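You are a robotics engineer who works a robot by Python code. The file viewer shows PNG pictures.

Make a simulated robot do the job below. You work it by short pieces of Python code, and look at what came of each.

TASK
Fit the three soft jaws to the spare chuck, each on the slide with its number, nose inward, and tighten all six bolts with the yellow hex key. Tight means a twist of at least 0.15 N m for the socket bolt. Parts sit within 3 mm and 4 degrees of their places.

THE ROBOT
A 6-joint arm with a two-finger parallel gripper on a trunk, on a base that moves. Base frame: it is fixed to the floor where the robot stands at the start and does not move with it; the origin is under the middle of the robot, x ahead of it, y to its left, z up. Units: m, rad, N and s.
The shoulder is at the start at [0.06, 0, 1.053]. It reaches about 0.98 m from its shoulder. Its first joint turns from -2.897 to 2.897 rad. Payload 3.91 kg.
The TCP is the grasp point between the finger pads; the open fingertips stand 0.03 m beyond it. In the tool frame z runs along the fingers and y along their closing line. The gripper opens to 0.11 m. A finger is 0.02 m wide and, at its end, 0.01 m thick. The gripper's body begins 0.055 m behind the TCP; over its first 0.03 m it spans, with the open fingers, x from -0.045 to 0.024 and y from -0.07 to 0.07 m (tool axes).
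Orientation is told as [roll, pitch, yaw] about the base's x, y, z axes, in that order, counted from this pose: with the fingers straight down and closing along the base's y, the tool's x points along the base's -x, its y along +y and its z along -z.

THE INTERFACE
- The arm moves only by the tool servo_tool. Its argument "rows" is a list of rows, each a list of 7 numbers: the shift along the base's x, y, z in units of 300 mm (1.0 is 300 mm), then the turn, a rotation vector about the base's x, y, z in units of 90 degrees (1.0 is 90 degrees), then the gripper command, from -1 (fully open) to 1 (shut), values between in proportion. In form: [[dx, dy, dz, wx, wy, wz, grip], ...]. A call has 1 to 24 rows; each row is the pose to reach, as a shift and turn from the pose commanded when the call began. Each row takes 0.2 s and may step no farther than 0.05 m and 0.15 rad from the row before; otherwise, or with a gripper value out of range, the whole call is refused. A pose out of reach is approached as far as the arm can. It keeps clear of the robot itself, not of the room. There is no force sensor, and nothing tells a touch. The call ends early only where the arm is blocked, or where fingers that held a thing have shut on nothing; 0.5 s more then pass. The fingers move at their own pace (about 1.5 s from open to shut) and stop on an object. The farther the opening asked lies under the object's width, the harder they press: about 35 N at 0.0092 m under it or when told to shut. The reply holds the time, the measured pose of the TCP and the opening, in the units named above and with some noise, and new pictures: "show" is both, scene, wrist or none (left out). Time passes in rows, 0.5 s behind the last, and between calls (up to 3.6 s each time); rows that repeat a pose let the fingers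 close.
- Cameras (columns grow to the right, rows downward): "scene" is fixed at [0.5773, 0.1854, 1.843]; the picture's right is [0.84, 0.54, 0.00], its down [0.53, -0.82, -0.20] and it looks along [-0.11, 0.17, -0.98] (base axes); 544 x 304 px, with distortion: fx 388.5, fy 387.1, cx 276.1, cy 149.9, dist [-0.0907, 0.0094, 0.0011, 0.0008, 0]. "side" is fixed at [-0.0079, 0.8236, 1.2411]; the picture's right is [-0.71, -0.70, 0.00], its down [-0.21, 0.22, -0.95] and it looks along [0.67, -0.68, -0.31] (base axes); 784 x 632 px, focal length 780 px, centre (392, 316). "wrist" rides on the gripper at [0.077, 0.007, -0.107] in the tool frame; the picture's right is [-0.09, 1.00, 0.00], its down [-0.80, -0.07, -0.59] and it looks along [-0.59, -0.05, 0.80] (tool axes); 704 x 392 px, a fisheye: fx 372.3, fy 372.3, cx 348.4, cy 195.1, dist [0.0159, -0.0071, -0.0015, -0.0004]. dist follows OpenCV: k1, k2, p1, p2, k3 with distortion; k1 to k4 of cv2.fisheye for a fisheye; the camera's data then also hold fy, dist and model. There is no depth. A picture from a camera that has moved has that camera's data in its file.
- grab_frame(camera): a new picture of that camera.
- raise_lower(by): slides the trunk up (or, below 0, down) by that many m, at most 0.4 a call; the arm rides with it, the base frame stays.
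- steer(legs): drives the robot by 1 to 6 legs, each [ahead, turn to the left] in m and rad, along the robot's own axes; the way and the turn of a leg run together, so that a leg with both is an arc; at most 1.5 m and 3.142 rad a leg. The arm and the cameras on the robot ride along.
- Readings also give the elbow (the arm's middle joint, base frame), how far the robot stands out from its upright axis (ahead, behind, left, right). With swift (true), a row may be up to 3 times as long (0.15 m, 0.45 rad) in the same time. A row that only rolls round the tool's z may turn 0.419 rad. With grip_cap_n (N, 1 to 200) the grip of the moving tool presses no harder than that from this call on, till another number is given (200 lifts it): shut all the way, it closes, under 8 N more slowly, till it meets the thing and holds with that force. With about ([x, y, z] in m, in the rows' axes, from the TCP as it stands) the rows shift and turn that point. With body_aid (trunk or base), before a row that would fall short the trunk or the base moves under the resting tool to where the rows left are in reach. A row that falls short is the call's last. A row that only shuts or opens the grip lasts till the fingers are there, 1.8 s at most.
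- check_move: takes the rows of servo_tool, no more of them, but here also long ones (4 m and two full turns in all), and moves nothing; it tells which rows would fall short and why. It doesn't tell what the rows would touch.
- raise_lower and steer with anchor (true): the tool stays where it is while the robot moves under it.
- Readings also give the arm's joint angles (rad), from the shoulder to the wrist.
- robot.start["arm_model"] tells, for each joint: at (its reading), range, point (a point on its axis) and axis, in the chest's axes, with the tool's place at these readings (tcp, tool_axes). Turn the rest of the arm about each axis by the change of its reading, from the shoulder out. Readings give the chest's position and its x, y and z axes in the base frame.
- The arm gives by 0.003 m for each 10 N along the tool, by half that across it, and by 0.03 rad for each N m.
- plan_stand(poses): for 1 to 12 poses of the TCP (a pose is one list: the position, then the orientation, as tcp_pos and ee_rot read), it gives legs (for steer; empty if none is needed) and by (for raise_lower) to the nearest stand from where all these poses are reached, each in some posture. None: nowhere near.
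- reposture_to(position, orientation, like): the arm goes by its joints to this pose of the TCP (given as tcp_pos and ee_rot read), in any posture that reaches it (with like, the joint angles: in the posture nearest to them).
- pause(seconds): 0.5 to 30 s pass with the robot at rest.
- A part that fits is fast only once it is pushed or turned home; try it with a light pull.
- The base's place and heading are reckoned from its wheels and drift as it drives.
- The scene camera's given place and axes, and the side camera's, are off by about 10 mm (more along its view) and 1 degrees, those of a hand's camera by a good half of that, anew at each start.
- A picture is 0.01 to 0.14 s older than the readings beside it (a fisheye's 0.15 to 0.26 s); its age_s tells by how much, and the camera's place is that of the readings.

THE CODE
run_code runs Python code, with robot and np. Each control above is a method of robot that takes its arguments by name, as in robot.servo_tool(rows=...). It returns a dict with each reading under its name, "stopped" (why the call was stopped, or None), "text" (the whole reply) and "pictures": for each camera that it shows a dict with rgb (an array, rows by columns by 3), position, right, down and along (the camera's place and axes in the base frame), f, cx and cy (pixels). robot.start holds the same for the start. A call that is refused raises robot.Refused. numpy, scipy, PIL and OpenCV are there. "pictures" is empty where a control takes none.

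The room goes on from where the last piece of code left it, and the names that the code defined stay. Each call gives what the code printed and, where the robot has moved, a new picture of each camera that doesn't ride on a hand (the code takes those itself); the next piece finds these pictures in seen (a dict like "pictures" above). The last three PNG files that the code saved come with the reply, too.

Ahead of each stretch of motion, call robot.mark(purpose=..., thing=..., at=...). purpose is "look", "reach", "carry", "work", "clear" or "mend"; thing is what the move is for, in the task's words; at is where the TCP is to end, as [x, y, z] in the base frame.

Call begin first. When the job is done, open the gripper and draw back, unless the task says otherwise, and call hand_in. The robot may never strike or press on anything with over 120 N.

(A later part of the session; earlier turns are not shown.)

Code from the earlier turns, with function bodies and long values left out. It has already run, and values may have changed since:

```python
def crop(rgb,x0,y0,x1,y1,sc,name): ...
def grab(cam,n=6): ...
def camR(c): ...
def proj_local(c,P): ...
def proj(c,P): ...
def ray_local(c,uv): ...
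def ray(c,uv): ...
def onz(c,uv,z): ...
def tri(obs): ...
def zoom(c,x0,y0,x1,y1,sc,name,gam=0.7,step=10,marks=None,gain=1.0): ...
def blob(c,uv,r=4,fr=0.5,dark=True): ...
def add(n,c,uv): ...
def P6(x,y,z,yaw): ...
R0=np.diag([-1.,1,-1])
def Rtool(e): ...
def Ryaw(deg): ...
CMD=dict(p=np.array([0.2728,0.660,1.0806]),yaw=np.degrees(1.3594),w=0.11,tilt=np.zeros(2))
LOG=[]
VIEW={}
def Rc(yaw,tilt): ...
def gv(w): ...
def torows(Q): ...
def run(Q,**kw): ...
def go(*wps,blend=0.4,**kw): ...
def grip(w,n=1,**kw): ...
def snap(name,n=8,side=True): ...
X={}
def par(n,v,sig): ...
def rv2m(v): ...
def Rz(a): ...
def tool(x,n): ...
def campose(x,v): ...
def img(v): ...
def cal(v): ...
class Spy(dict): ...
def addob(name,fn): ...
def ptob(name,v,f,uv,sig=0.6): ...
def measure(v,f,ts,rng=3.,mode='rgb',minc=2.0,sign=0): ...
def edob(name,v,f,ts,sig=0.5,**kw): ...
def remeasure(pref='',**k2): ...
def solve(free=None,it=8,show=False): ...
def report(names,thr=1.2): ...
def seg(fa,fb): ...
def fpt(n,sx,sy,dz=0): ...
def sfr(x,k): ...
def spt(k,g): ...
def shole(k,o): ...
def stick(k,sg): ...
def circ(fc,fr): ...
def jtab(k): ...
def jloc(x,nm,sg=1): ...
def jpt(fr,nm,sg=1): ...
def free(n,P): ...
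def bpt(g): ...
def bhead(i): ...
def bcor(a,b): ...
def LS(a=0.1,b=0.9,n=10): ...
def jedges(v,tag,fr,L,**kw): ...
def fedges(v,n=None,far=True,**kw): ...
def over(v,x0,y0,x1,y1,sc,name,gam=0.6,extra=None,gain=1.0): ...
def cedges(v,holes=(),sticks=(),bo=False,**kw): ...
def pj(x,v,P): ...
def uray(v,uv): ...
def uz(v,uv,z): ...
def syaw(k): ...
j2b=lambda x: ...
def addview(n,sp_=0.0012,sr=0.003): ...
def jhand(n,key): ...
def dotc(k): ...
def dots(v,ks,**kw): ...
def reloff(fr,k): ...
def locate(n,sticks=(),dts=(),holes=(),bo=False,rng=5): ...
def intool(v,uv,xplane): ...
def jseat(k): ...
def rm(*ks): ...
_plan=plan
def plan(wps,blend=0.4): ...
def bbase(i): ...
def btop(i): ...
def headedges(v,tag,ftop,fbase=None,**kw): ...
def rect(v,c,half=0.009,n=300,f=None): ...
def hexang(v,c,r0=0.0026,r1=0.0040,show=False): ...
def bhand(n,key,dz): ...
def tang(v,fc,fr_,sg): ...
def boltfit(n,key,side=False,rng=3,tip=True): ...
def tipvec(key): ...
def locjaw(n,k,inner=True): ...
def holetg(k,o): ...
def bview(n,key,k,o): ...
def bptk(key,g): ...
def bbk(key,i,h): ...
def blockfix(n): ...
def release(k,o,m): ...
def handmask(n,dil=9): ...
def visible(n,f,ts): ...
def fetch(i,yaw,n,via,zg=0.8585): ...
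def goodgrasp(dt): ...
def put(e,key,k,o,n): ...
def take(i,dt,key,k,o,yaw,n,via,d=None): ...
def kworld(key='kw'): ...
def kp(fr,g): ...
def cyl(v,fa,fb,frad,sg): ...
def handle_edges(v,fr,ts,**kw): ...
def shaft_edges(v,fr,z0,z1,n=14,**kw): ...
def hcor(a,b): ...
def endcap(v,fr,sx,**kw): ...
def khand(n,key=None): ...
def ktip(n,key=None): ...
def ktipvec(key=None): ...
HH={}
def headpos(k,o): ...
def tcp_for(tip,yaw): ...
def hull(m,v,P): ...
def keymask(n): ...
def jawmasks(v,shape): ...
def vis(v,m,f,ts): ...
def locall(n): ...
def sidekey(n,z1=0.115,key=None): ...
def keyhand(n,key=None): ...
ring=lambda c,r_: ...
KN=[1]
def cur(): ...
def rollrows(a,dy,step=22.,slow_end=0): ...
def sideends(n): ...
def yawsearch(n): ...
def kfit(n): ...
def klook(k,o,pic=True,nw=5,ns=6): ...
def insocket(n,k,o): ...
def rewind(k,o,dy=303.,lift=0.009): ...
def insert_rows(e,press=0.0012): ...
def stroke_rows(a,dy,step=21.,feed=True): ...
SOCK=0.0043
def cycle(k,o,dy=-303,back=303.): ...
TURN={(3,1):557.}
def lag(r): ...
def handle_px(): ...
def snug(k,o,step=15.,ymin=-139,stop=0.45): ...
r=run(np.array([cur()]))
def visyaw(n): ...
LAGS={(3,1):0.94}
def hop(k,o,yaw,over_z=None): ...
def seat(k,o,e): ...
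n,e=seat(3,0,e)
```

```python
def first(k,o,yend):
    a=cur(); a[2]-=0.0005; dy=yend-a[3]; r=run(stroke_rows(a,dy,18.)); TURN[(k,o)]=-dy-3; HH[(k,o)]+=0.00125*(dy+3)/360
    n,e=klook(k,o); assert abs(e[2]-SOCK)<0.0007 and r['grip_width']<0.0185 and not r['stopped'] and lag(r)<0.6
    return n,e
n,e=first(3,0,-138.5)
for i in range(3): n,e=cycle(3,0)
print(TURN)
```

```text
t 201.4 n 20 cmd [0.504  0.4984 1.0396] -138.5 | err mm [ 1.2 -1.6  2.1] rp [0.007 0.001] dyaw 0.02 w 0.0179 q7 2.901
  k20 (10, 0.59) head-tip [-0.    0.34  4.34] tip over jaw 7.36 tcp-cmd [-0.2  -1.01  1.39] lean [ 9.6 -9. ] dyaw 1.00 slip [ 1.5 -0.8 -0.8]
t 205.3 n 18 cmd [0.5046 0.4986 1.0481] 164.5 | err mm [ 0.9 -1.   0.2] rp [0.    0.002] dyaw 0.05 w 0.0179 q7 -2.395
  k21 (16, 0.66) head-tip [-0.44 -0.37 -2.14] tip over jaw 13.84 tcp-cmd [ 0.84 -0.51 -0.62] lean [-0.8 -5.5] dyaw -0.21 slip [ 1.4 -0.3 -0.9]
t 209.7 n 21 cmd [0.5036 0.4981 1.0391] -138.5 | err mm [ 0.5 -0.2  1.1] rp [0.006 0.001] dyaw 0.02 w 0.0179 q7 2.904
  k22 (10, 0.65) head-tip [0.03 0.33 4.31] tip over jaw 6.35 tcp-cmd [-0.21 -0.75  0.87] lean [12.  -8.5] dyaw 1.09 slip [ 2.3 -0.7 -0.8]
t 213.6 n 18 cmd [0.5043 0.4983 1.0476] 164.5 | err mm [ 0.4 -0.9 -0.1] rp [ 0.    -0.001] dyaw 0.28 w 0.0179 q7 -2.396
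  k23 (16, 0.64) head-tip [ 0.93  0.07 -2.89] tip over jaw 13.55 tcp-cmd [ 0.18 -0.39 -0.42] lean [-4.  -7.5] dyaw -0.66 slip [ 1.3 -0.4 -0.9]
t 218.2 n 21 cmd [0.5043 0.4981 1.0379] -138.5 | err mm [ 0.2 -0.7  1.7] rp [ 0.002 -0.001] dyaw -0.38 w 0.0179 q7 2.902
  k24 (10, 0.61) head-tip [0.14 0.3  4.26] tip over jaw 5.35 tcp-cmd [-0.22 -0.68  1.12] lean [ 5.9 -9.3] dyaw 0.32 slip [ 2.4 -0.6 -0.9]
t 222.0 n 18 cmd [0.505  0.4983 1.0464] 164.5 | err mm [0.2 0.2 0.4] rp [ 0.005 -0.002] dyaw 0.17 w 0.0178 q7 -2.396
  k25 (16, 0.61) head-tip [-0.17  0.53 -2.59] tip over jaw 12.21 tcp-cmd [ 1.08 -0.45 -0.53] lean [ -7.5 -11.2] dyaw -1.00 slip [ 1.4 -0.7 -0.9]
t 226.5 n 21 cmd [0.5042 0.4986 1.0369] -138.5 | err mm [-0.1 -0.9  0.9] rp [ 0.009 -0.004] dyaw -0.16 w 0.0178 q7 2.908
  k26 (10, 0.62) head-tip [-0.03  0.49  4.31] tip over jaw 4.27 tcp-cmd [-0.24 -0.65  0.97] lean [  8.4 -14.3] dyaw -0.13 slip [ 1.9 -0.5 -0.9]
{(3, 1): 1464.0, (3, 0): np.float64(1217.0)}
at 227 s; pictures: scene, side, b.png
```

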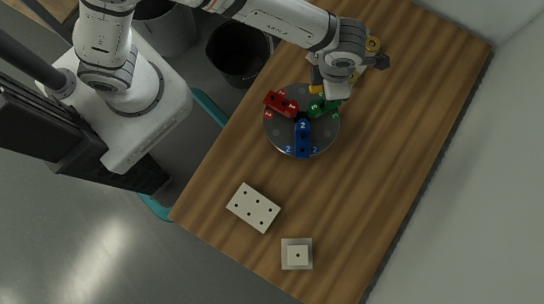

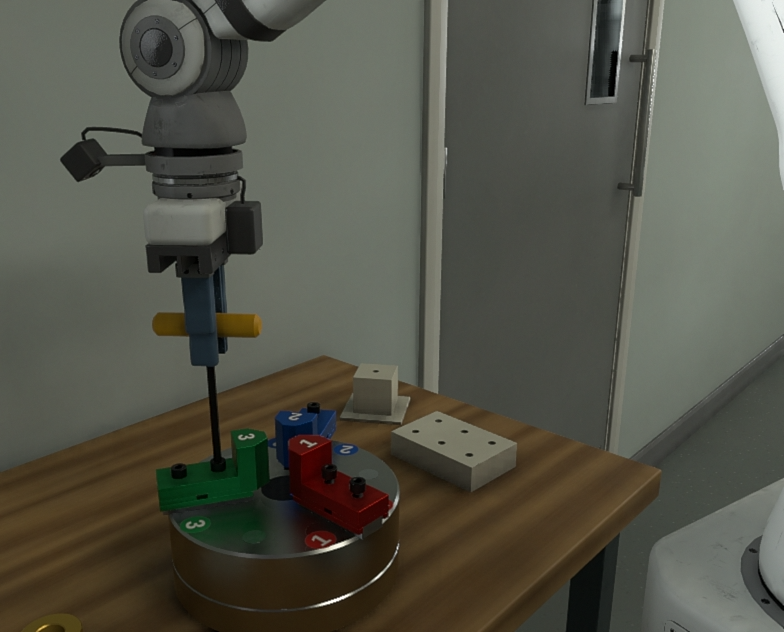

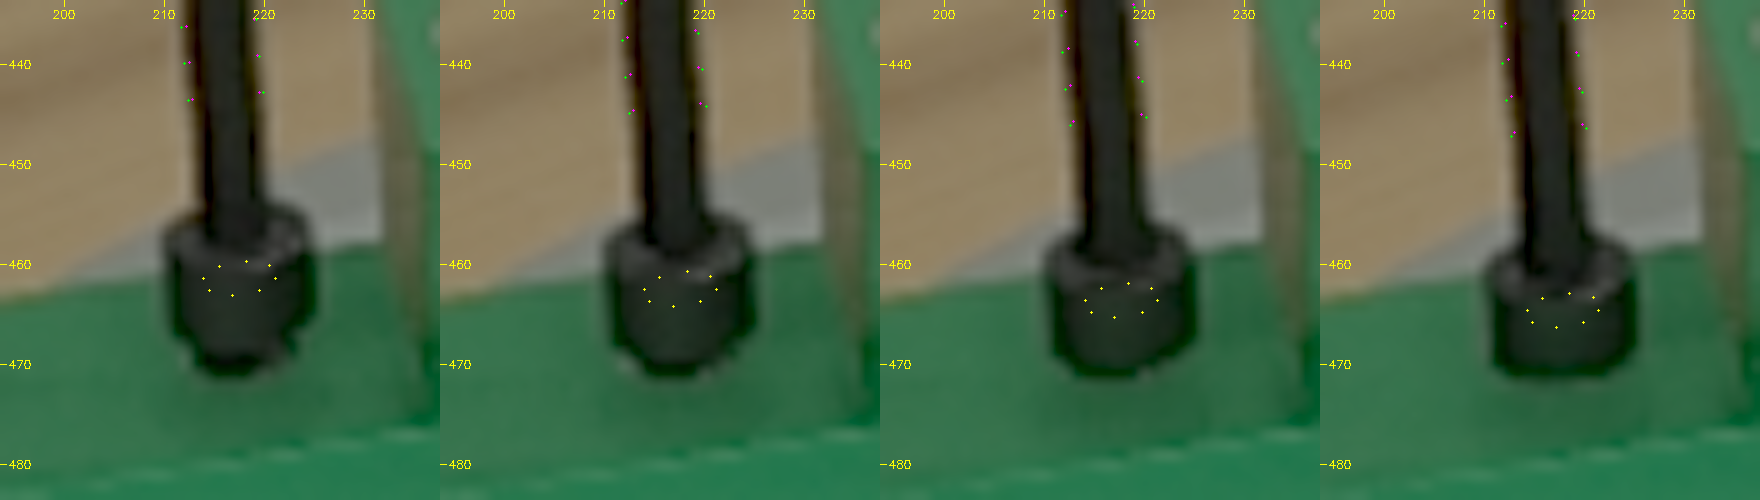

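```python
def finish(k,o,upto=1432.):
    r=rewind(k,o,303.,0.0085); n,e=klook(k,o,pic=False)
    assert np.hypot(*e[:2])<0.002 and e[2]<-0.001 and not r['stopped']
    dy=-(upto-TURN[(k,o)]+3); Q=insert_rows(e*[0.7,0.8,1],0.0015)
    r=run(np.vstack([Q,stroke_rows(Q[-1],dy,19.)[:-1]])); HH[(k,o)]+=0.00125*(dy+3)/360; TURN[(k,o)]+=-dy-3
    n,e=klook(k,o); assert abs(e[2]-SOCK)<0.0008
    if lag(r)<0.65 and r['grip_width']<0.0182: snug(k,o,10.,ymin=max(-139,CMD['yaw']-71),stop=0.65)
    LAGS[(k,o)]=round(lag(LOG[-1][1]),2); return klook(k,o)
n,e=finish(3,0); print(TURN,LAGS)
```

```text
t 230.3 n 18 cmd [0.5048 0.4987 1.0454] 164.5 | err mm [ 1.1 -1.6  0.1] rp [ 0.004 -0.002] dyaw 0.23 w 0.0178 q7 -2.396
  k27 (16, 0.6) head-tip [-0.4  -0.29 -3.5 ] tip over jaw 12.07 tcp-cmd [ 1.23 -0.3   0.28] lean [-5.9 -9.1] dyaw -2.62 slip [ 1.6 -0.2 -1. ]
t 234.3 n 17 cmd [0.5038 0.4974 1.0354] -53.5 | err mm [ 1.7 -1.   2.4] rp [ 0.004 -0.009] dyaw 0.04 w 0.0178 q7 1.417
  k28 (15, 1.11) head-tip [ 0.09 -0.    3.86] tip over jaw 3.97 tcp-cmd [-0.57 -0.78  2.23] lean [17.1 -0.8] dyaw 0.07 slip [ 0.9 -1.7 -0.9]
t 235.0 n 2 cmd [0.5038 0.4975 1.0353] -63.5 | err mm [ 1.7 -1.5  2.5] rp [ 0.007 -0.005] dyaw 0.3 w 0.0178 q7 1.583
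t 235.8 n 2 cmd [0.5037 0.4976 1.0353] -73.5 | err mm [ 1.6 -1.   2.5] rp [ 0.007 -0.007] dyaw 0.68 w 0.0178 q7 1.758
total 1452.0 lag 0.67706423887239 [np.float64(331.5), np.float64(337.0)]
  k29 (13, 0.81) head-tip [-0.14  0.14  3.93] tip over jaw 3.83 tcp-cmd [-0.14 -0.88  2.16] lean [15.5 -3.2] dyaw 1.22 slip [ 1.9 -0.9 -0.8]
{(3, 1): 1464.0, (3, 0): np.float64(1452.0)} {(3, 1): 0.94, (3, 0): np.float64(0.68)}
at 236 s; pictures: scene, side, b.png
```

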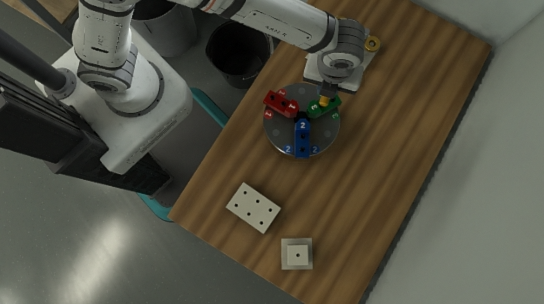

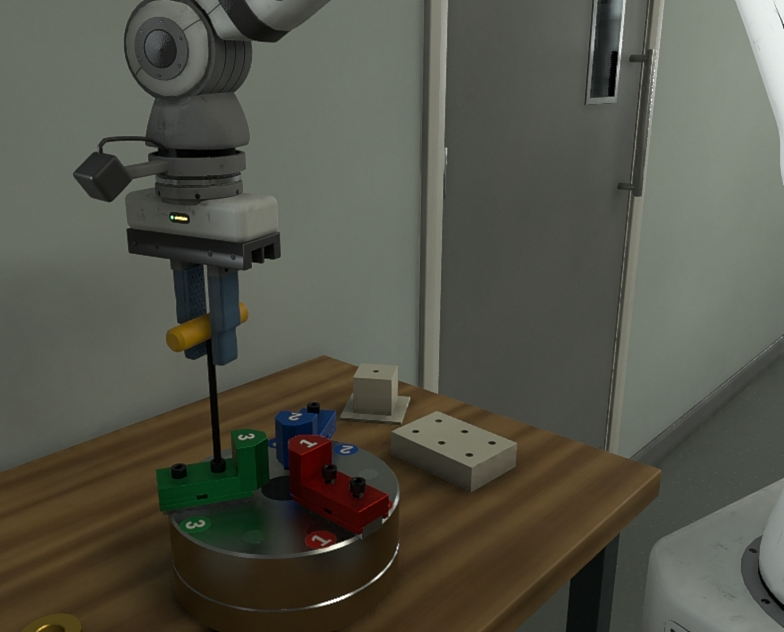

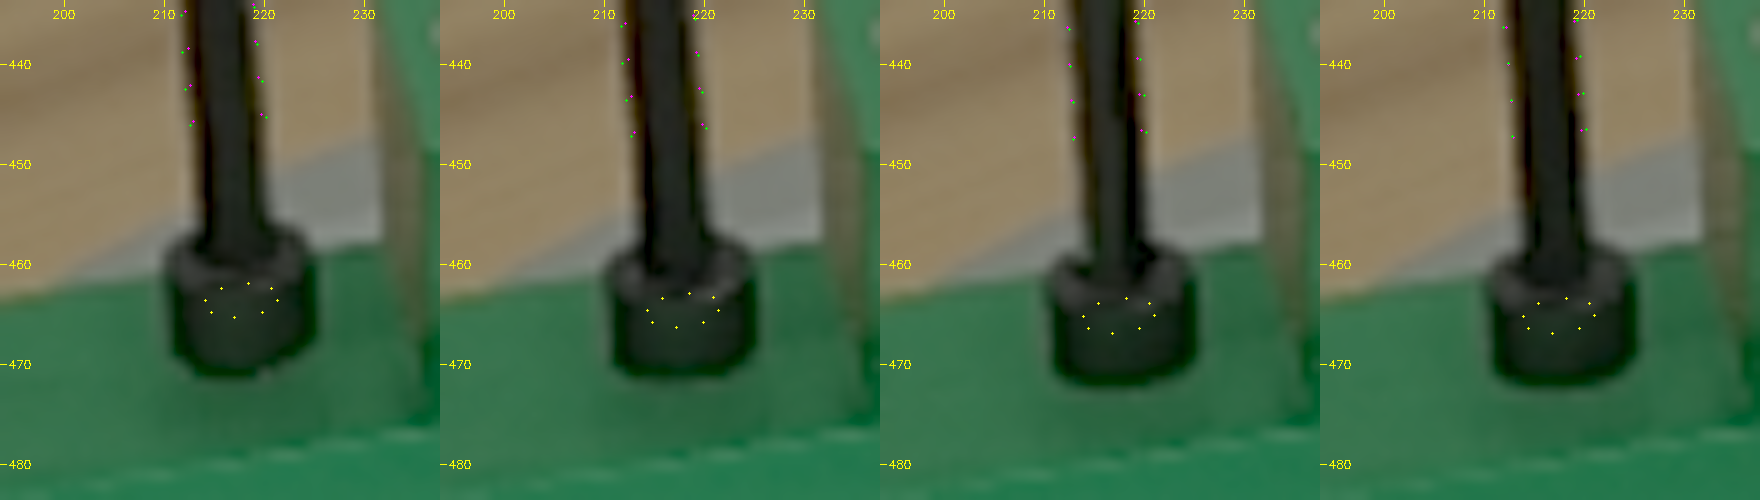

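```python
snug(3,0,7.,ymin=CMD['yaw']-15,stop=0.8); LAGS[(3,0)]=round(lag(LOG[-1][1]),2); print(LAGS); HH[(3,0)]=0.0078
def hop(k,o,yaw,high=False):
    tg=tcp_for(headpos(k,o),yaw)+[-0.0004,0.0007,0.0025]
    robot.mark(purpose='work',thing='socket bolt',at=[float(v) for v in tg-[0,0,0.008]])
    h=0.022 if high else 0.004
    wp=lambda om:[dict(d=[0,0,0.002],yaw=CMD['yaw']+2.5,t=0.2),dict(z=tg[2]+h,v=0.06 if high else 0.04),dict(p=tg+[0,0,h],yaw=yaw,v=0.1,om=om),dict(p=tg,v=0.05),dict(t=0.15)]
    try: r=run(_plan(wp(100),0.3))
    except robot.Refused as ex: print('refused',ex); r=run(plan(wp(42),0.3))
    return klook(k,o)
if LAGS[(3,0)]>0.8:
    n,e=hop(1,0,181.5,True); n,e=seat(1,0,e)
```

```text
t 236.4 n 2 cmd [0.5037 0.4977 1.0353] -80.5 | err mm [ 1.9 -1.1  2.5] rp [ 0.005 -0.006] dyaw 0.69 w 0.0179 q7 1.876
t 237.2 n 2 cmd [0.5037 0.4977 1.0353] -87.5 | err mm [ 2.2 -1.1  2.5] rp [ 0.003 -0.005] dyaw 0.93 w 0.0179 q7 1.993
total 1466.0 lag 0.9260771557326279 [np.float64(331.0), np.float64(337.0)]
{(3, 1): 0.94, (3, 0): np.float64(0.93)}
refused row 6 steps farther than a row can; nothing moved
t 242.4 n 24 cmd [0.4542 0.4659 1.0709] 78.24 | err mm [-0.7 -0.3 -0.3] rp [ 0.002 -0.001] dyaw 0.09 w 0.0179 q7 -0.906
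t 245.8 n 16 cmd [0.4229 0.4458 1.0489] 181.5 | err mm [-1.  -0.4 -1. ] rp [ 0.003 -0.001] dyaw -0.15 w 0.0179 q7 -2.71
  k30 (6, 0.75) head-tip [ 0.29  0.12 -2.46] tip over jaw 15.26 tcp-cmd [-0.72 -0.78 -0.04] lean [ 3.6 -5.8] dyaw -0.04 slip [ 1.6  0.1 -0.9]
t 247.0 n 5 cmd [0.4232 0.4459 1.0412] 181.5 | err mm [ 0.3 -0.1  2. ] rp [0.003 0.   ] dyaw -0.15 w 0.0179 q7 -2.709
  k31 (8, 0.62) head-tip [-0.4   0.31  4.18] tip over jaw 8.62 tcp-cmd [-0.2  -0.75  1.08] lean [ 3.  -8.3] dyaw 0.04 slip [ 1.7 -0.3 -0.7]
at 247 s; pictures: scene, side, b.png
```

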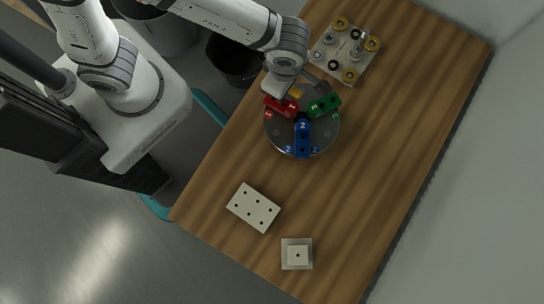

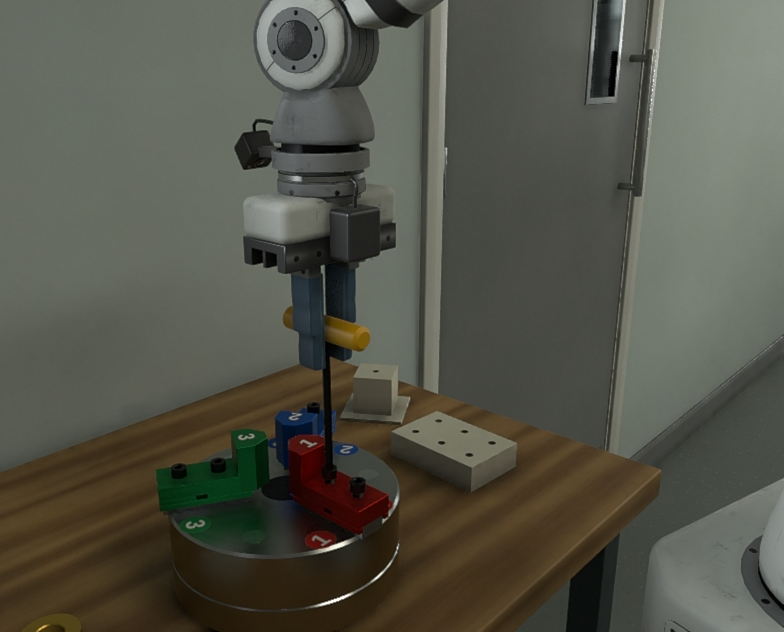

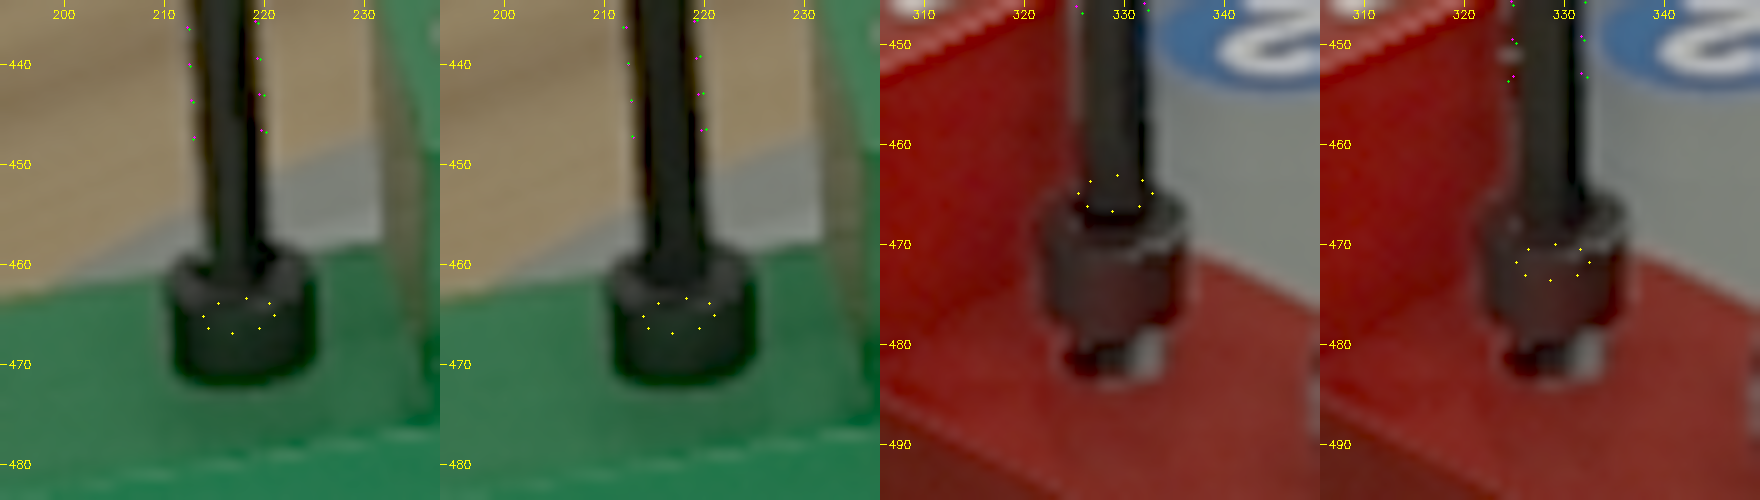

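```python
n,e=first(1,0,-138.5)
for i in range(3): n,e=cycle(1,0)
print(TURN)
```

```text
t 251.2 n 20 cmd [0.4227 0.4457 1.0396] -138.5 | err mm [ 0.4 -0.6  2.9] rp [0. 0.] dyaw 0.07 w 0.0179 q7 2.868
  k32 (10, 0.92) head-tip [-0.33  0.    4.11] tip over jaw 7.59 tcp-cmd [-0.27 -0.68  1.66] lean [ 7.3 -7.2] dyaw 1.49 slip [ 3.2 -0.6 -1.4]
t 255.1 n 18 cmd [0.4234 0.4459 1.0481] 164.5 | err mm [ 1.2 -0.3 -1.3] rp [ 0.004 -0.005] dyaw -0.06 w 0.0179 q7 -2.417
  k33 (9, 0.52) head-tip [ 0.18  0.08 -2.57] tip over jaw 14.26 tcp-cmd [ 0.26 -0.4  -0.17] lean [-6.6 -8.2] dyaw -0.59 slip [ 1.9 -0.1 -0.7]
t 259.4 n 21 cmd [0.4228 0.4458 1.0387] -138.5 | err mm [ 0.4 -1.3  3. ] rp [ 0.002 -0.002] dyaw 0.25 w 0.0178 q7 2.871
  k34 (10, 0.91) head-tip [-0.27 -0.04  4.06] tip over jaw 6.60 tcp-cmd [-0.48 -0.41  1.58] lean [ 7.4 -9.5] dyaw 1.87 slip [ 2.4 -0.8 -1.4]
t 263.3 n 18 cmd [0.4235 0.446  1.0472] 164.5 | err mm [ 0.5 -1.4  0.5] rp [0.007 0.001] dyaw 0.17 w 0.0178 q7 -2.412
  k35 (10, 0.53) head-tip [-0.51  0.22 -2.74] tip over jaw 13.40 tcp-cmd [ 0.17 -0.04 -0.12] lean [ -1.4 -12.7] dyaw -0.59 slip [ 1.9  0.1 -1. ]
t 267.8 n 21 cmd [0.4225 0.4459 1.0376] -138.5 | err mm [ 1.1 -1.2  2.1] rp [0.002 0.001] dyaw 0.07 w 0.0178 q7 2.871
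  k36 (9, 0.96) head-tip [-0.34  0.09  4.17] tip over jaw 5.45 tcp-cmd [-0.15 -0.54  1.52] lean [  8.2 -10.8] dyaw 0.51 slip [ 2.3 -0.6 -1.5]
t 271.9 n 18 cmd [0.4231 0.4461 1.0461] 164.5 | err mm [-0.  -1.1  0.9] rp [ 0.006 -0.001] dyaw -0.12 w 0.0178 q7 -2.416
  k37 (9, 0.5) head-tip [-0.09  0.18 -3.03] tip over jaw 12.64 tcp-cmd [ 0.44 -0.43  0.22] lean [ -4.1 -10.7] dyaw 0.18 slip [ 2.   0.2 -0.9]
t 276.4 n 21 cmd [0.4224 0.4461 1.0362] -138.5 | err mm [ 0.4 -0.9  1.4] rp [ 0.008 -0.001] dyaw 0.13 w 0.0178 q7 2.878
  k38 (9, 0.95) head-tip [-0.21  0.01  4.13] tip over jaw 4.44 tcp-cmd [-0.58 -0.55  1.89] lean [ 11.1 -11.3] dyaw 1.20 slip [ 2.1 -0.6 -1.5]
{(3, 1): 1464.0, (3, 0): np.float64(1466.0), (1, 0): np.float64(1217.0)}
at 276 s; pictures: scene, side, b.png
```

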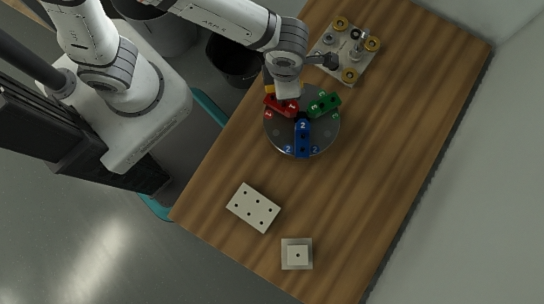

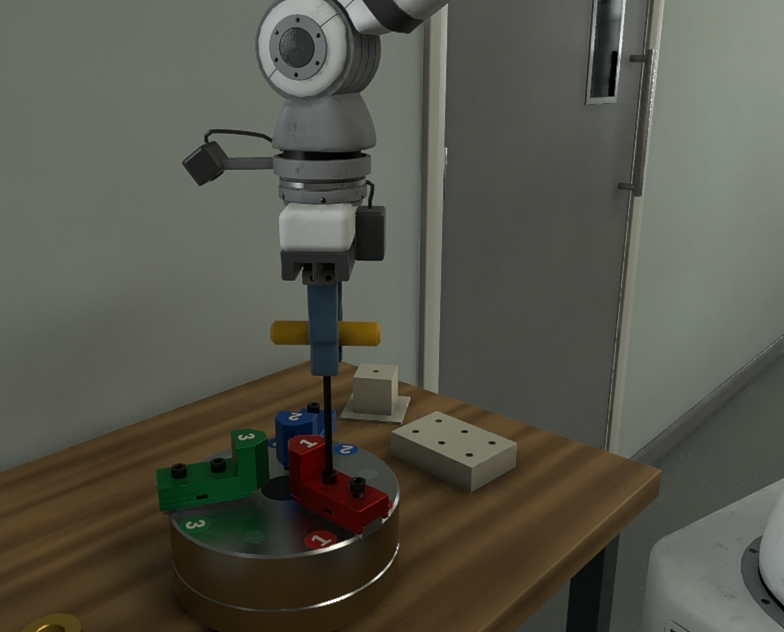

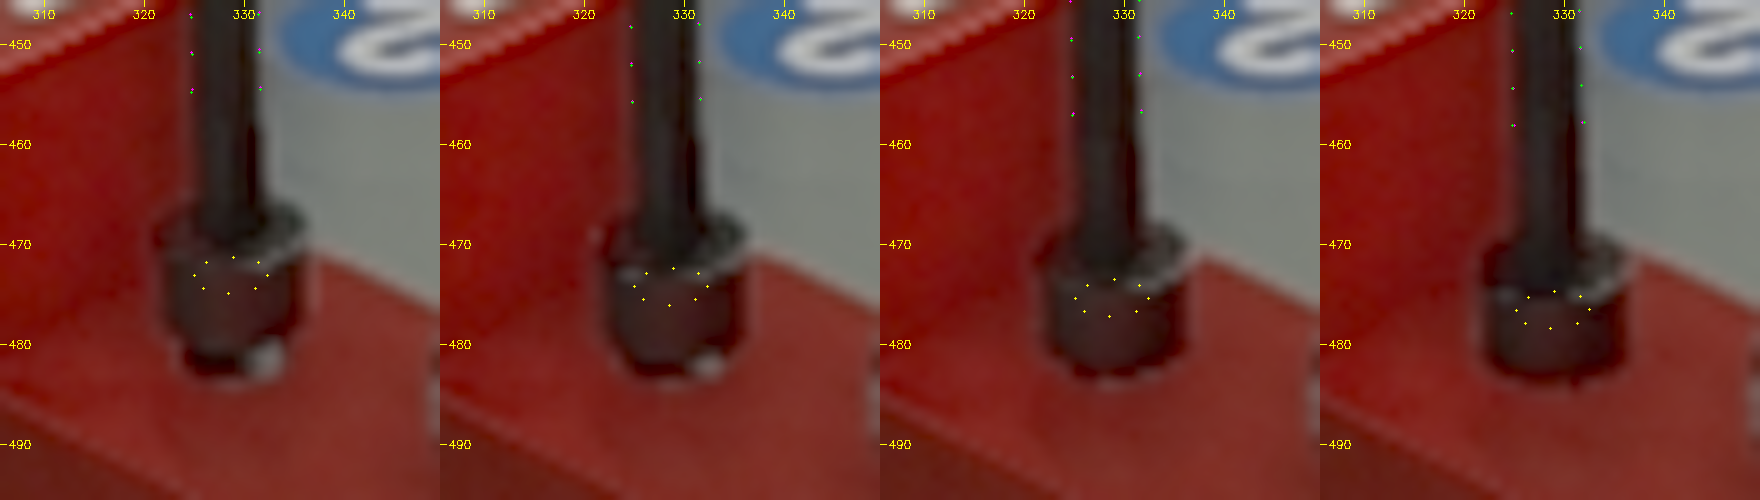

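```python
def finish(k,o,upto=1452.):
    r=rewind(k,o,303.,0.0085); n,e=klook(k,o,pic=False)
    assert np.hypot(*e[:2])<0.002 and e[2]<-0.001 and not r['stopped']
    dy=-(upto-TURN[(k,o)]+3); Q=insert_rows(e*[0.7,0.8,1],0.0015)
    r=run(np.vstack([Q,stroke_rows(Q[-1],dy,19.)[:-1]])); HH[(k,o)]+=0.00125*(dy+3)/360; TURN[(k,o)]+=-dy-3
    n,e=klook(k,o); assert abs(e[2]-SOCK)<0.0009
    if lag(r)<0.9 and r['grip_width']<0.0182: snug(k,o,12.,ymin=max(-139,CMD['yaw']-49),stop=0.8)
    LAGS[(k,o)]=round(lag(LOG[-1][1]),2); return klook(k,o)
def hop(k,o,yaw,high=False):
    tip=headpos(k,o)+[-0.0002,0.0007,0.0025]; tg=tcp_for(tip,yaw)
    robot.mark(purpose='work',thing='socket bolt',at=[float(v) for v in tg-[0,0,0.008]])
    h=0.022 if high else 0.003; y1=CMD['yaw']+2.5+(50 if high else 25); t1=tcp_for(tip,y1)
    Q=_plan([dict(d=[0,0,0.002],yaw=CMD['yaw']+2.5,t=0.15),dict(z=tg[2]+h,v=0.08 if high else 0.045),dict(p=t1+[0,0,h],yaw=y1,v=0.15),dict(p=t1,v=0.07)],0.2)
    Q2,f=rollrows(Q[-1],yaw-y1,23.5)
    for i in range(len(Q2)): Q2[i,:3]=tcp_for(tip,Q2[i,3])
    Q=np.vstack([Q,Q2,Q2[-1]]); r=run(Q[:24] if len(Q)==25 else Q)
    return klook(k,o)
n,e=finish(1,0); print(TURN,LAGS)
if LAGS[(1,0)]>0.8 and LOG[-1][1]['grip_width']<0.0185:
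    HH[(1,0)]=0.0078; n,e=hop(1,1,181.5); n,e=seat(1,1,e)
```

```text
t 280.1 n 18 cmd [0.4231 0.4463 1.0447] 164.5 | err mm [ 0.2 -0.1  0.3] rp [ 0.006 -0.003] dyaw -0.0 w 0.0178 q7 -2.416
  k39 (10, 0.52) head-tip [-0.14 -0.35 -2.75] tip over jaw 11.32 tcp-cmd [ 1.08 -0.02  0.28] lean [ -8.2 -10.8] dyaw -2.65 slip [ 1.9 -0.1 -1. ]
t 284.1 n 18 cmd [0.4221 0.4451 1.0353] -73.5 | err mm [ 1.3 -2.2  2.5] rp [-0.001 -0.001] dyaw 0.85 w 0.0178 q7 1.721
  k40 (12, 0.72) head-tip [-0.12 -0.13  3.7 ] tip over jaw 4.05 tcp-cmd [ 0.47 -0.86  2.39] lean [ 7.7 -0.8] dyaw 1.45 slip [ 2.2 -0.7 -1. ]
t 284.8 n 2 cmd [0.4221 0.4452 1.0353] -85.5 | err mm [ 1.4 -2.3  2.5] rp [-0.002  0.   ] dyaw 1.16 w 0.0179 q7 1.922
total 1464.0 lag 1.1606125567428194 [np.float64(331.5), np.float64(337.0)]
  k41 (16, 0.76) head-tip [-0.33 -0.06  3.71] tip over jaw 4.01 tcp-cmd [ 0.95 -0.78  2.39] lean [ 5.3 -3.3] dyaw 2.43 slip [ 1.4 -1.  -0.9]
{(3, 1): 1464.0, (3, 0): np.float64(1466.0), (1, 0): np.float64(1464.0)} {(3, 1): 0.94, (3, 0): np.float64(0.93), (1, 0): np.float64(1.16)}
t 289.3 n 20 cmd [0.3913 0.4443 1.0489] 181.5 | err mm [ 1.5 -0.4  2.3] rp [ 0.004 -0.004] dyaw -0.09 w 0.0179 q7 -2.67
  k42 (5, 0.82) head-tip [-0.58  0.11 -2.83] tip over jaw 15.63 tcp-cmd [ 0.74 -0.31  0.32] lean [-2.6 -9.4] dyaw -0.21 slip [ 0.8 -0.6 -0.8]
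t 290.4 n 5 cmd [0.3908 0.4444 1.0408] 181.5 | err mm [ 1.7 -0.9  2.2] rp [ 0.006 -0.004] dyaw 0.2 w 0.0179 q7 -2.679
  k43 (5, 0.76) head-tip [0.01 0.32 4.26] tip over jaw 8.54 tcp-cmd [ 0.58 -0.53  1.36] lean [ -2.1 -10.1] dyaw -0.21 slip [ 1.  -0.3 -0.7]
at 290 s; pictures: scene, side, b.png
```

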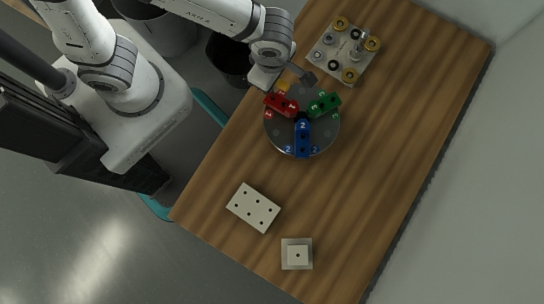

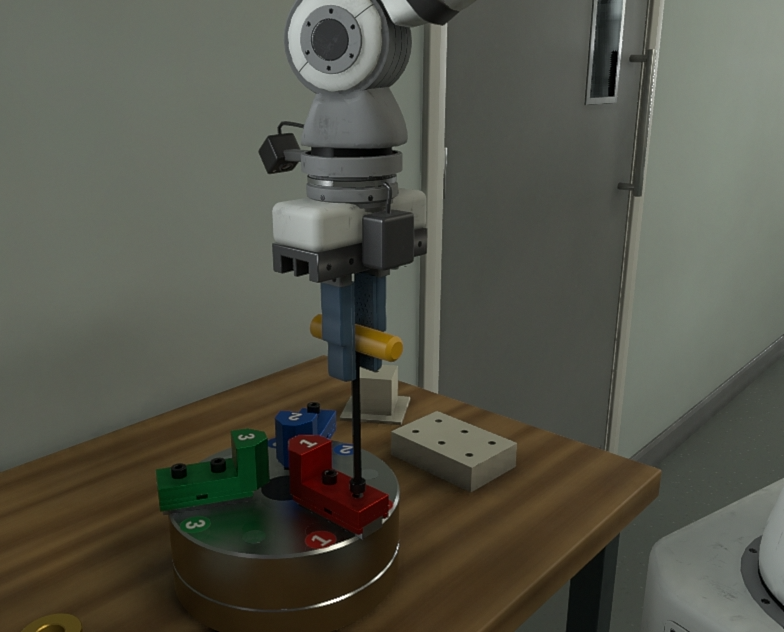

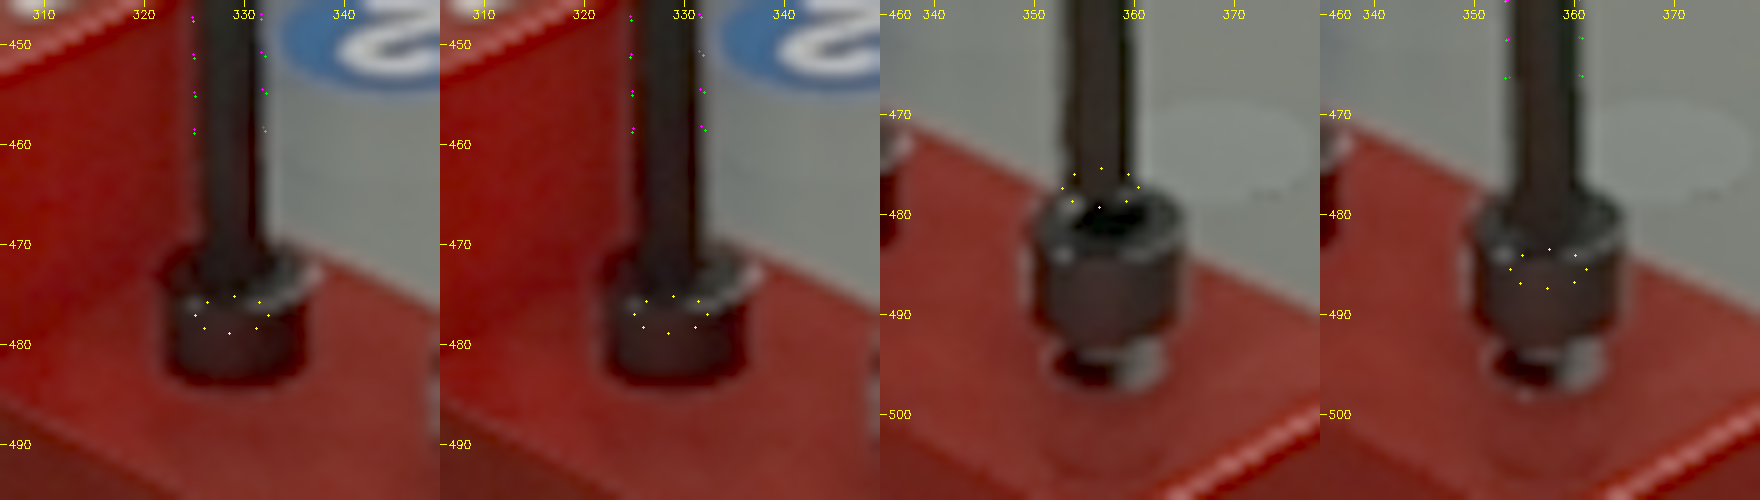

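```python
def finish(k,o,upto=1452.):
    r=rewind(k,o,303.,0.0085); n,e=klook(k,o,pic=False)
    assert np.hypot(*e[:2])<0.002 and e[2]<-0.001 and not r['stopped']
    dy=-(upto-TURN[(k,o)]+3); Q=insert_rows(e*[0.7,0.8,1],0.0015)
    r=run(np.vstack([Q,stroke_rows(Q[-1],dy,19.)])); HH[(k,o)]+=0.00125*(dy+3)/360; TURN[(k,o)]+=-dy-3
    n,e=klook(k,o); assert abs(e[2]-SOCK)<0.0009
    if lag(r)<0.85 and r['grip_width']<0.0182: snug(k,o,10.,ymin=max(-139,CMD['yaw']-51),stop=0.8)
    LAGS[(k,o)]=round(lag(LOG[-1][1]),2); return klook(k,o)
n,e=first(1,1,-138.5)
for i in range(3): n,e=cycle(1,1)
n,e=finish(1,1); print(TURN,LAGS)
```

```text
t 294.6 n 20 cmd [0.3903 0.4442 1.0392] -138.5 | err mm [0.7 0.7 2.7] rp [ 0.004 -0.001] dyaw 0.07 w 0.0178 q7 2.911
  k44 (10, 0.87) head-tip [-0.03  0.08  4.03] tip over jaw 7.67 tcp-cmd [-0.23 -0.35  2.1 ] lean [  8.9 -10.3] dyaw 1.73 slip [ 1.5 -0.1 -0.9]
t 298.7 n 18 cmd [0.391  0.4444 1.0477] 164.5 | err mm [ 0.7  0.7 -0.3] rp [ 0.002 -0.002] dyaw -0.0 w 0.0178 q7 -2.382
  k45 (6, 0.57) head-tip [-0.39 -0.46 -2.1 ] tip over jaw 13.80 tcp-cmd [ 0.55 -0.18 -0.26] lean [-0.2 -5.6] dyaw 0.10 slip [ 1.4 -0.6 -0.9]
t 303.1 n 21 cmd [0.39   0.4438 1.0388] -138.5 | err mm [ 0.8 -0.8  2.4] rp [ 0.002 -0.001] dyaw 0.19 w 0.0178 q7 2.904
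  k46 (10, 0.88) head-tip [-0.08  0.04  3.97] tip over jaw 6.69 tcp-cmd [-0.09 -0.16  1.57] lean [10.3 -8.6] dyaw 1.75 slip [ 1.7 -0.  -0.9]
t 306.9 n 18 cmd [0.3907 0.444  1.0473] 164.5 | err mm [ 2.3 -0.6  0.1] rp [ 0.006 -0.003] dyaw 0.17 w 0.0178 q7 -2.382
  k47 (6, 0.5) head-tip [ 0.02  0.65 -2.86] tip over jaw 13.52 tcp-cmd [ 1.69 -0.39 -0.1 ] lean [-10.2  -9.7] dyaw -2.66 slip [ 1.5 -0.9 -1. ]
t 311.3 n 21 cmd [0.3901 0.4444 1.0375] -138.5 | err mm [ 1.7 -0.4  1.9] rp [0.005 0.   ] dyaw -0.16 w 0.0178 q7 2.915
  k48 (10, 0.9) head-tip [-0.15  0.07  4.02] tip over jaw 5.60 tcp-cmd [-0.26 -0.54  1.69] lean [12.1 -9.9] dyaw 1.85 slip [ 1.7  0.  -0.9]
t 315.4 n 18 cmd [0.3907 0.4445 1.046 ] 164.5 | err mm [1.1 0.1 0.8] rp [-0.001  0.   ] dyaw -0.06 w 0.0178 q7 -2.382
  k49 (6, 0.58) head-tip [-0.29 -0.66 -3.13] tip over jaw 12.75 tcp-cmd [1.19 0.03 0.35] lean [-4.  -6.8] dyaw -0.06 slip [ 1.6 -0.3 -0.8]
t 319.8 n 21 cmd [0.3899 0.4438 1.0361] -138.5 | err mm [ 2.7 -0.7  2.3] rp [-0.001  0.   ] dyaw -0.16 w 0.0178 q7 2.902
  k50 (10, 0.89) head-tip [-0.16  0.16  4.06] tip over jaw 4.51 tcp-cmd [ 0.37 -0.63  2.09] lean [ 8.8 -5.7] dyaw 2.02 slip [ 1.9  0.1 -0.9]
t 323.6 n 18 cmd [0.3905 0.444  1.0446] 164.5 | err mm [0.9 0.4 0.8] rp [ 0.004 -0.003] dyaw -0.0 w 0.0178 q7 -2.381
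  k51 (6, 0.51) head-tip [ 0.86  0.13 -2.39] tip over jaw 10.97 tcp-cmd [ 0.37 -0.29  0.05] lean [-5.  -6.3] dyaw -2.48 slip [ 1.6 -0.7 -0.9]
t 327.8 n 19 cmd [0.3903 0.4432 1.0355] -73.5 | err mm [ 1.1 -0.4  2. ] rp [-0.001 -0.003] dyaw 0.45 w 0.0178 q7 1.766
  k52 (15, 0.67) head-tip [-0.27  0.09  4.12] tip over jaw 3.64 tcp-cmd [ 0.65 -0.7   1.75] lean [ 7.5 -0.7] dyaw 0.22 slip [ 2.  -0.7 -0.8]
t 328.5 n 2 cmd [0.3903 0.4433 1.0355] -83.5 | err mm [ 1.2 -0.6  2. ] rp [-0.001 -0.001] dyaw 0.88 w 0.0179 q7 1.93
total 1462.0 lag 0.8794859421352896 [np.float64(331.0), np.float64(337.0)]
  k53 (15, 0.73) head-tip [-0.5   0.13  3.96] tip over jaw 3.76 tcp-cmd [ 1.01 -0.82  1.9 ] lean [ 6.2 -1.1] dyaw 1.48 slip [ 2.  -1.  -0.7]
{(3, 1): 1464.0, (3, 0): np.float64(1466.0), (1, 0): np.float64(1464.0), (1, 1): np.float64(1462.0)} {(3, 1): 0.94, (3, 0): np.float64(0.93), (1, 0): np.float64(1.16), (1, 1): np.float64(0.88)}
at 328 s; pictures: scene, side, b.png
```

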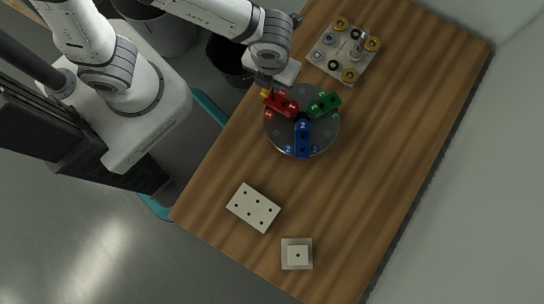

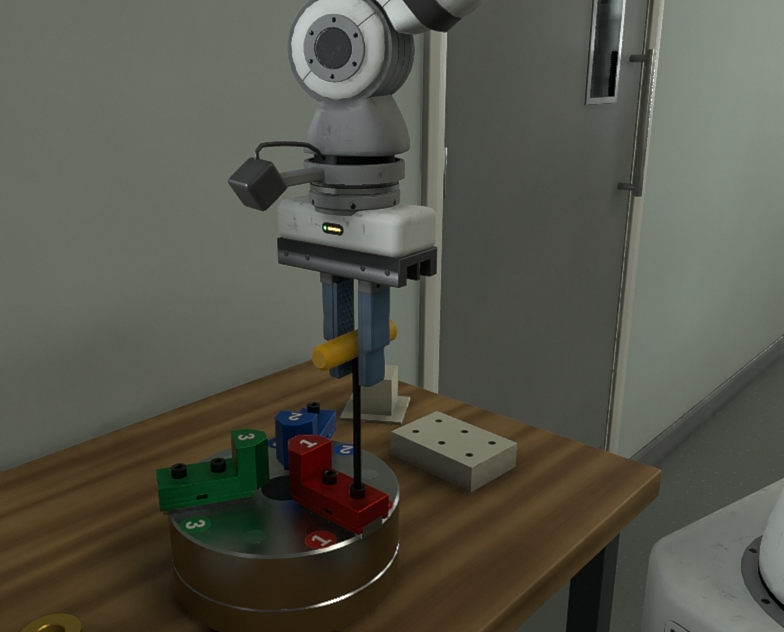

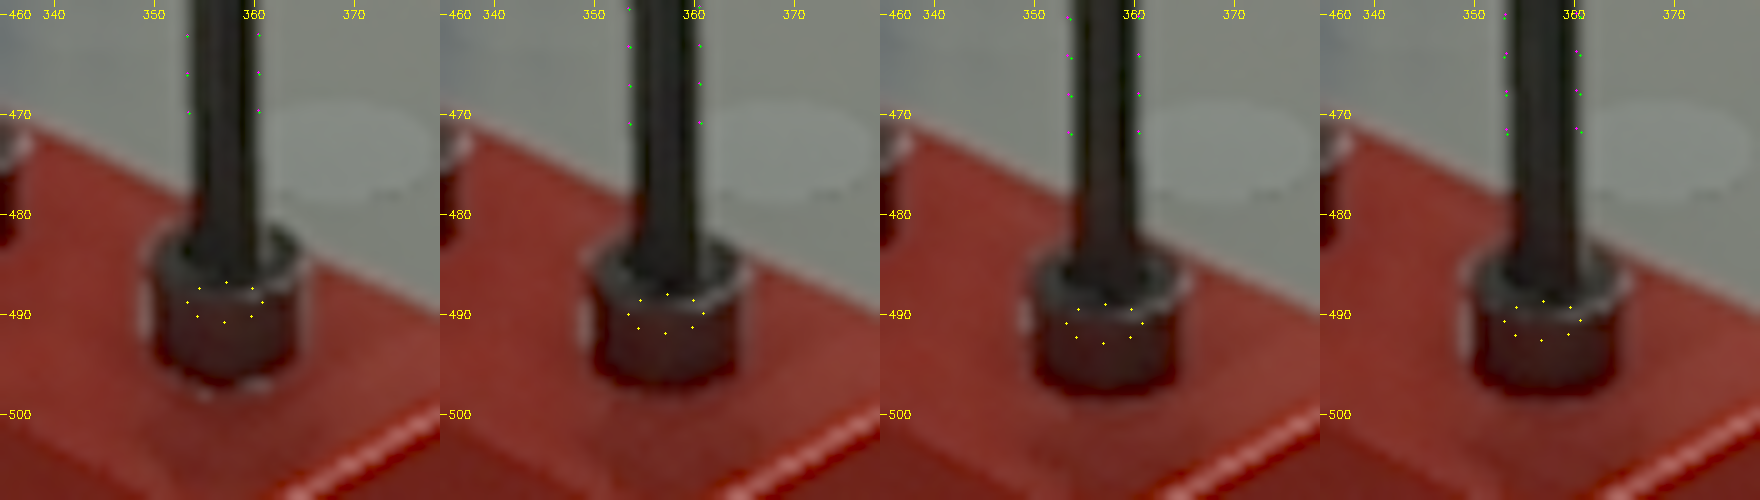

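```python
HH[(1,1)]=0.0078; n,e=hop(2,0,181.5,True)
over(n,200,0,560,200,4,'a.png',extra=np.vstack([ring(headpos(k,o),.0064) for k in(1,2,3) for o in(0,1)]))
n,e=seat(2,0,e)
```

```text
t 333.4 n 24 cmd [0.5094 0.4008 1.0489] 181.5 | err mm [ 1.4 -0.4  0.3] rp [0.002 0.   ] dyaw 0.14 w 0.0178 q7 -2.885
  k54 (12, 0.79) head-tip [-1.04  0.33 -2.16] tip over jaw 14.96 tcp-cmd [ 1.13 -0.74 -0.34] lean [-2.  -7.6] dyaw -2.14 slip [ 1.1 -0.7 -1. ]
t 334.5 n 5 cmd [0.5085 0.4011 1.0415] 181.5 | err mm [ 0.5 -0.1  1. ] rp [0.001 0.001] dyaw -0.09 w 0.0178 q7 -2.878
  k55 (14, 0.82) head-tip [0.07 0.09 4.14] tip over jaw 8.66 tcp-cmd [ 0.69 -0.74  0.81] lean [-0.3 -8. ] dyaw -0.01 slip [ 1.  -0.7 -1. ]
at 335 s; pictures: scene, side, a.png, b.png
```

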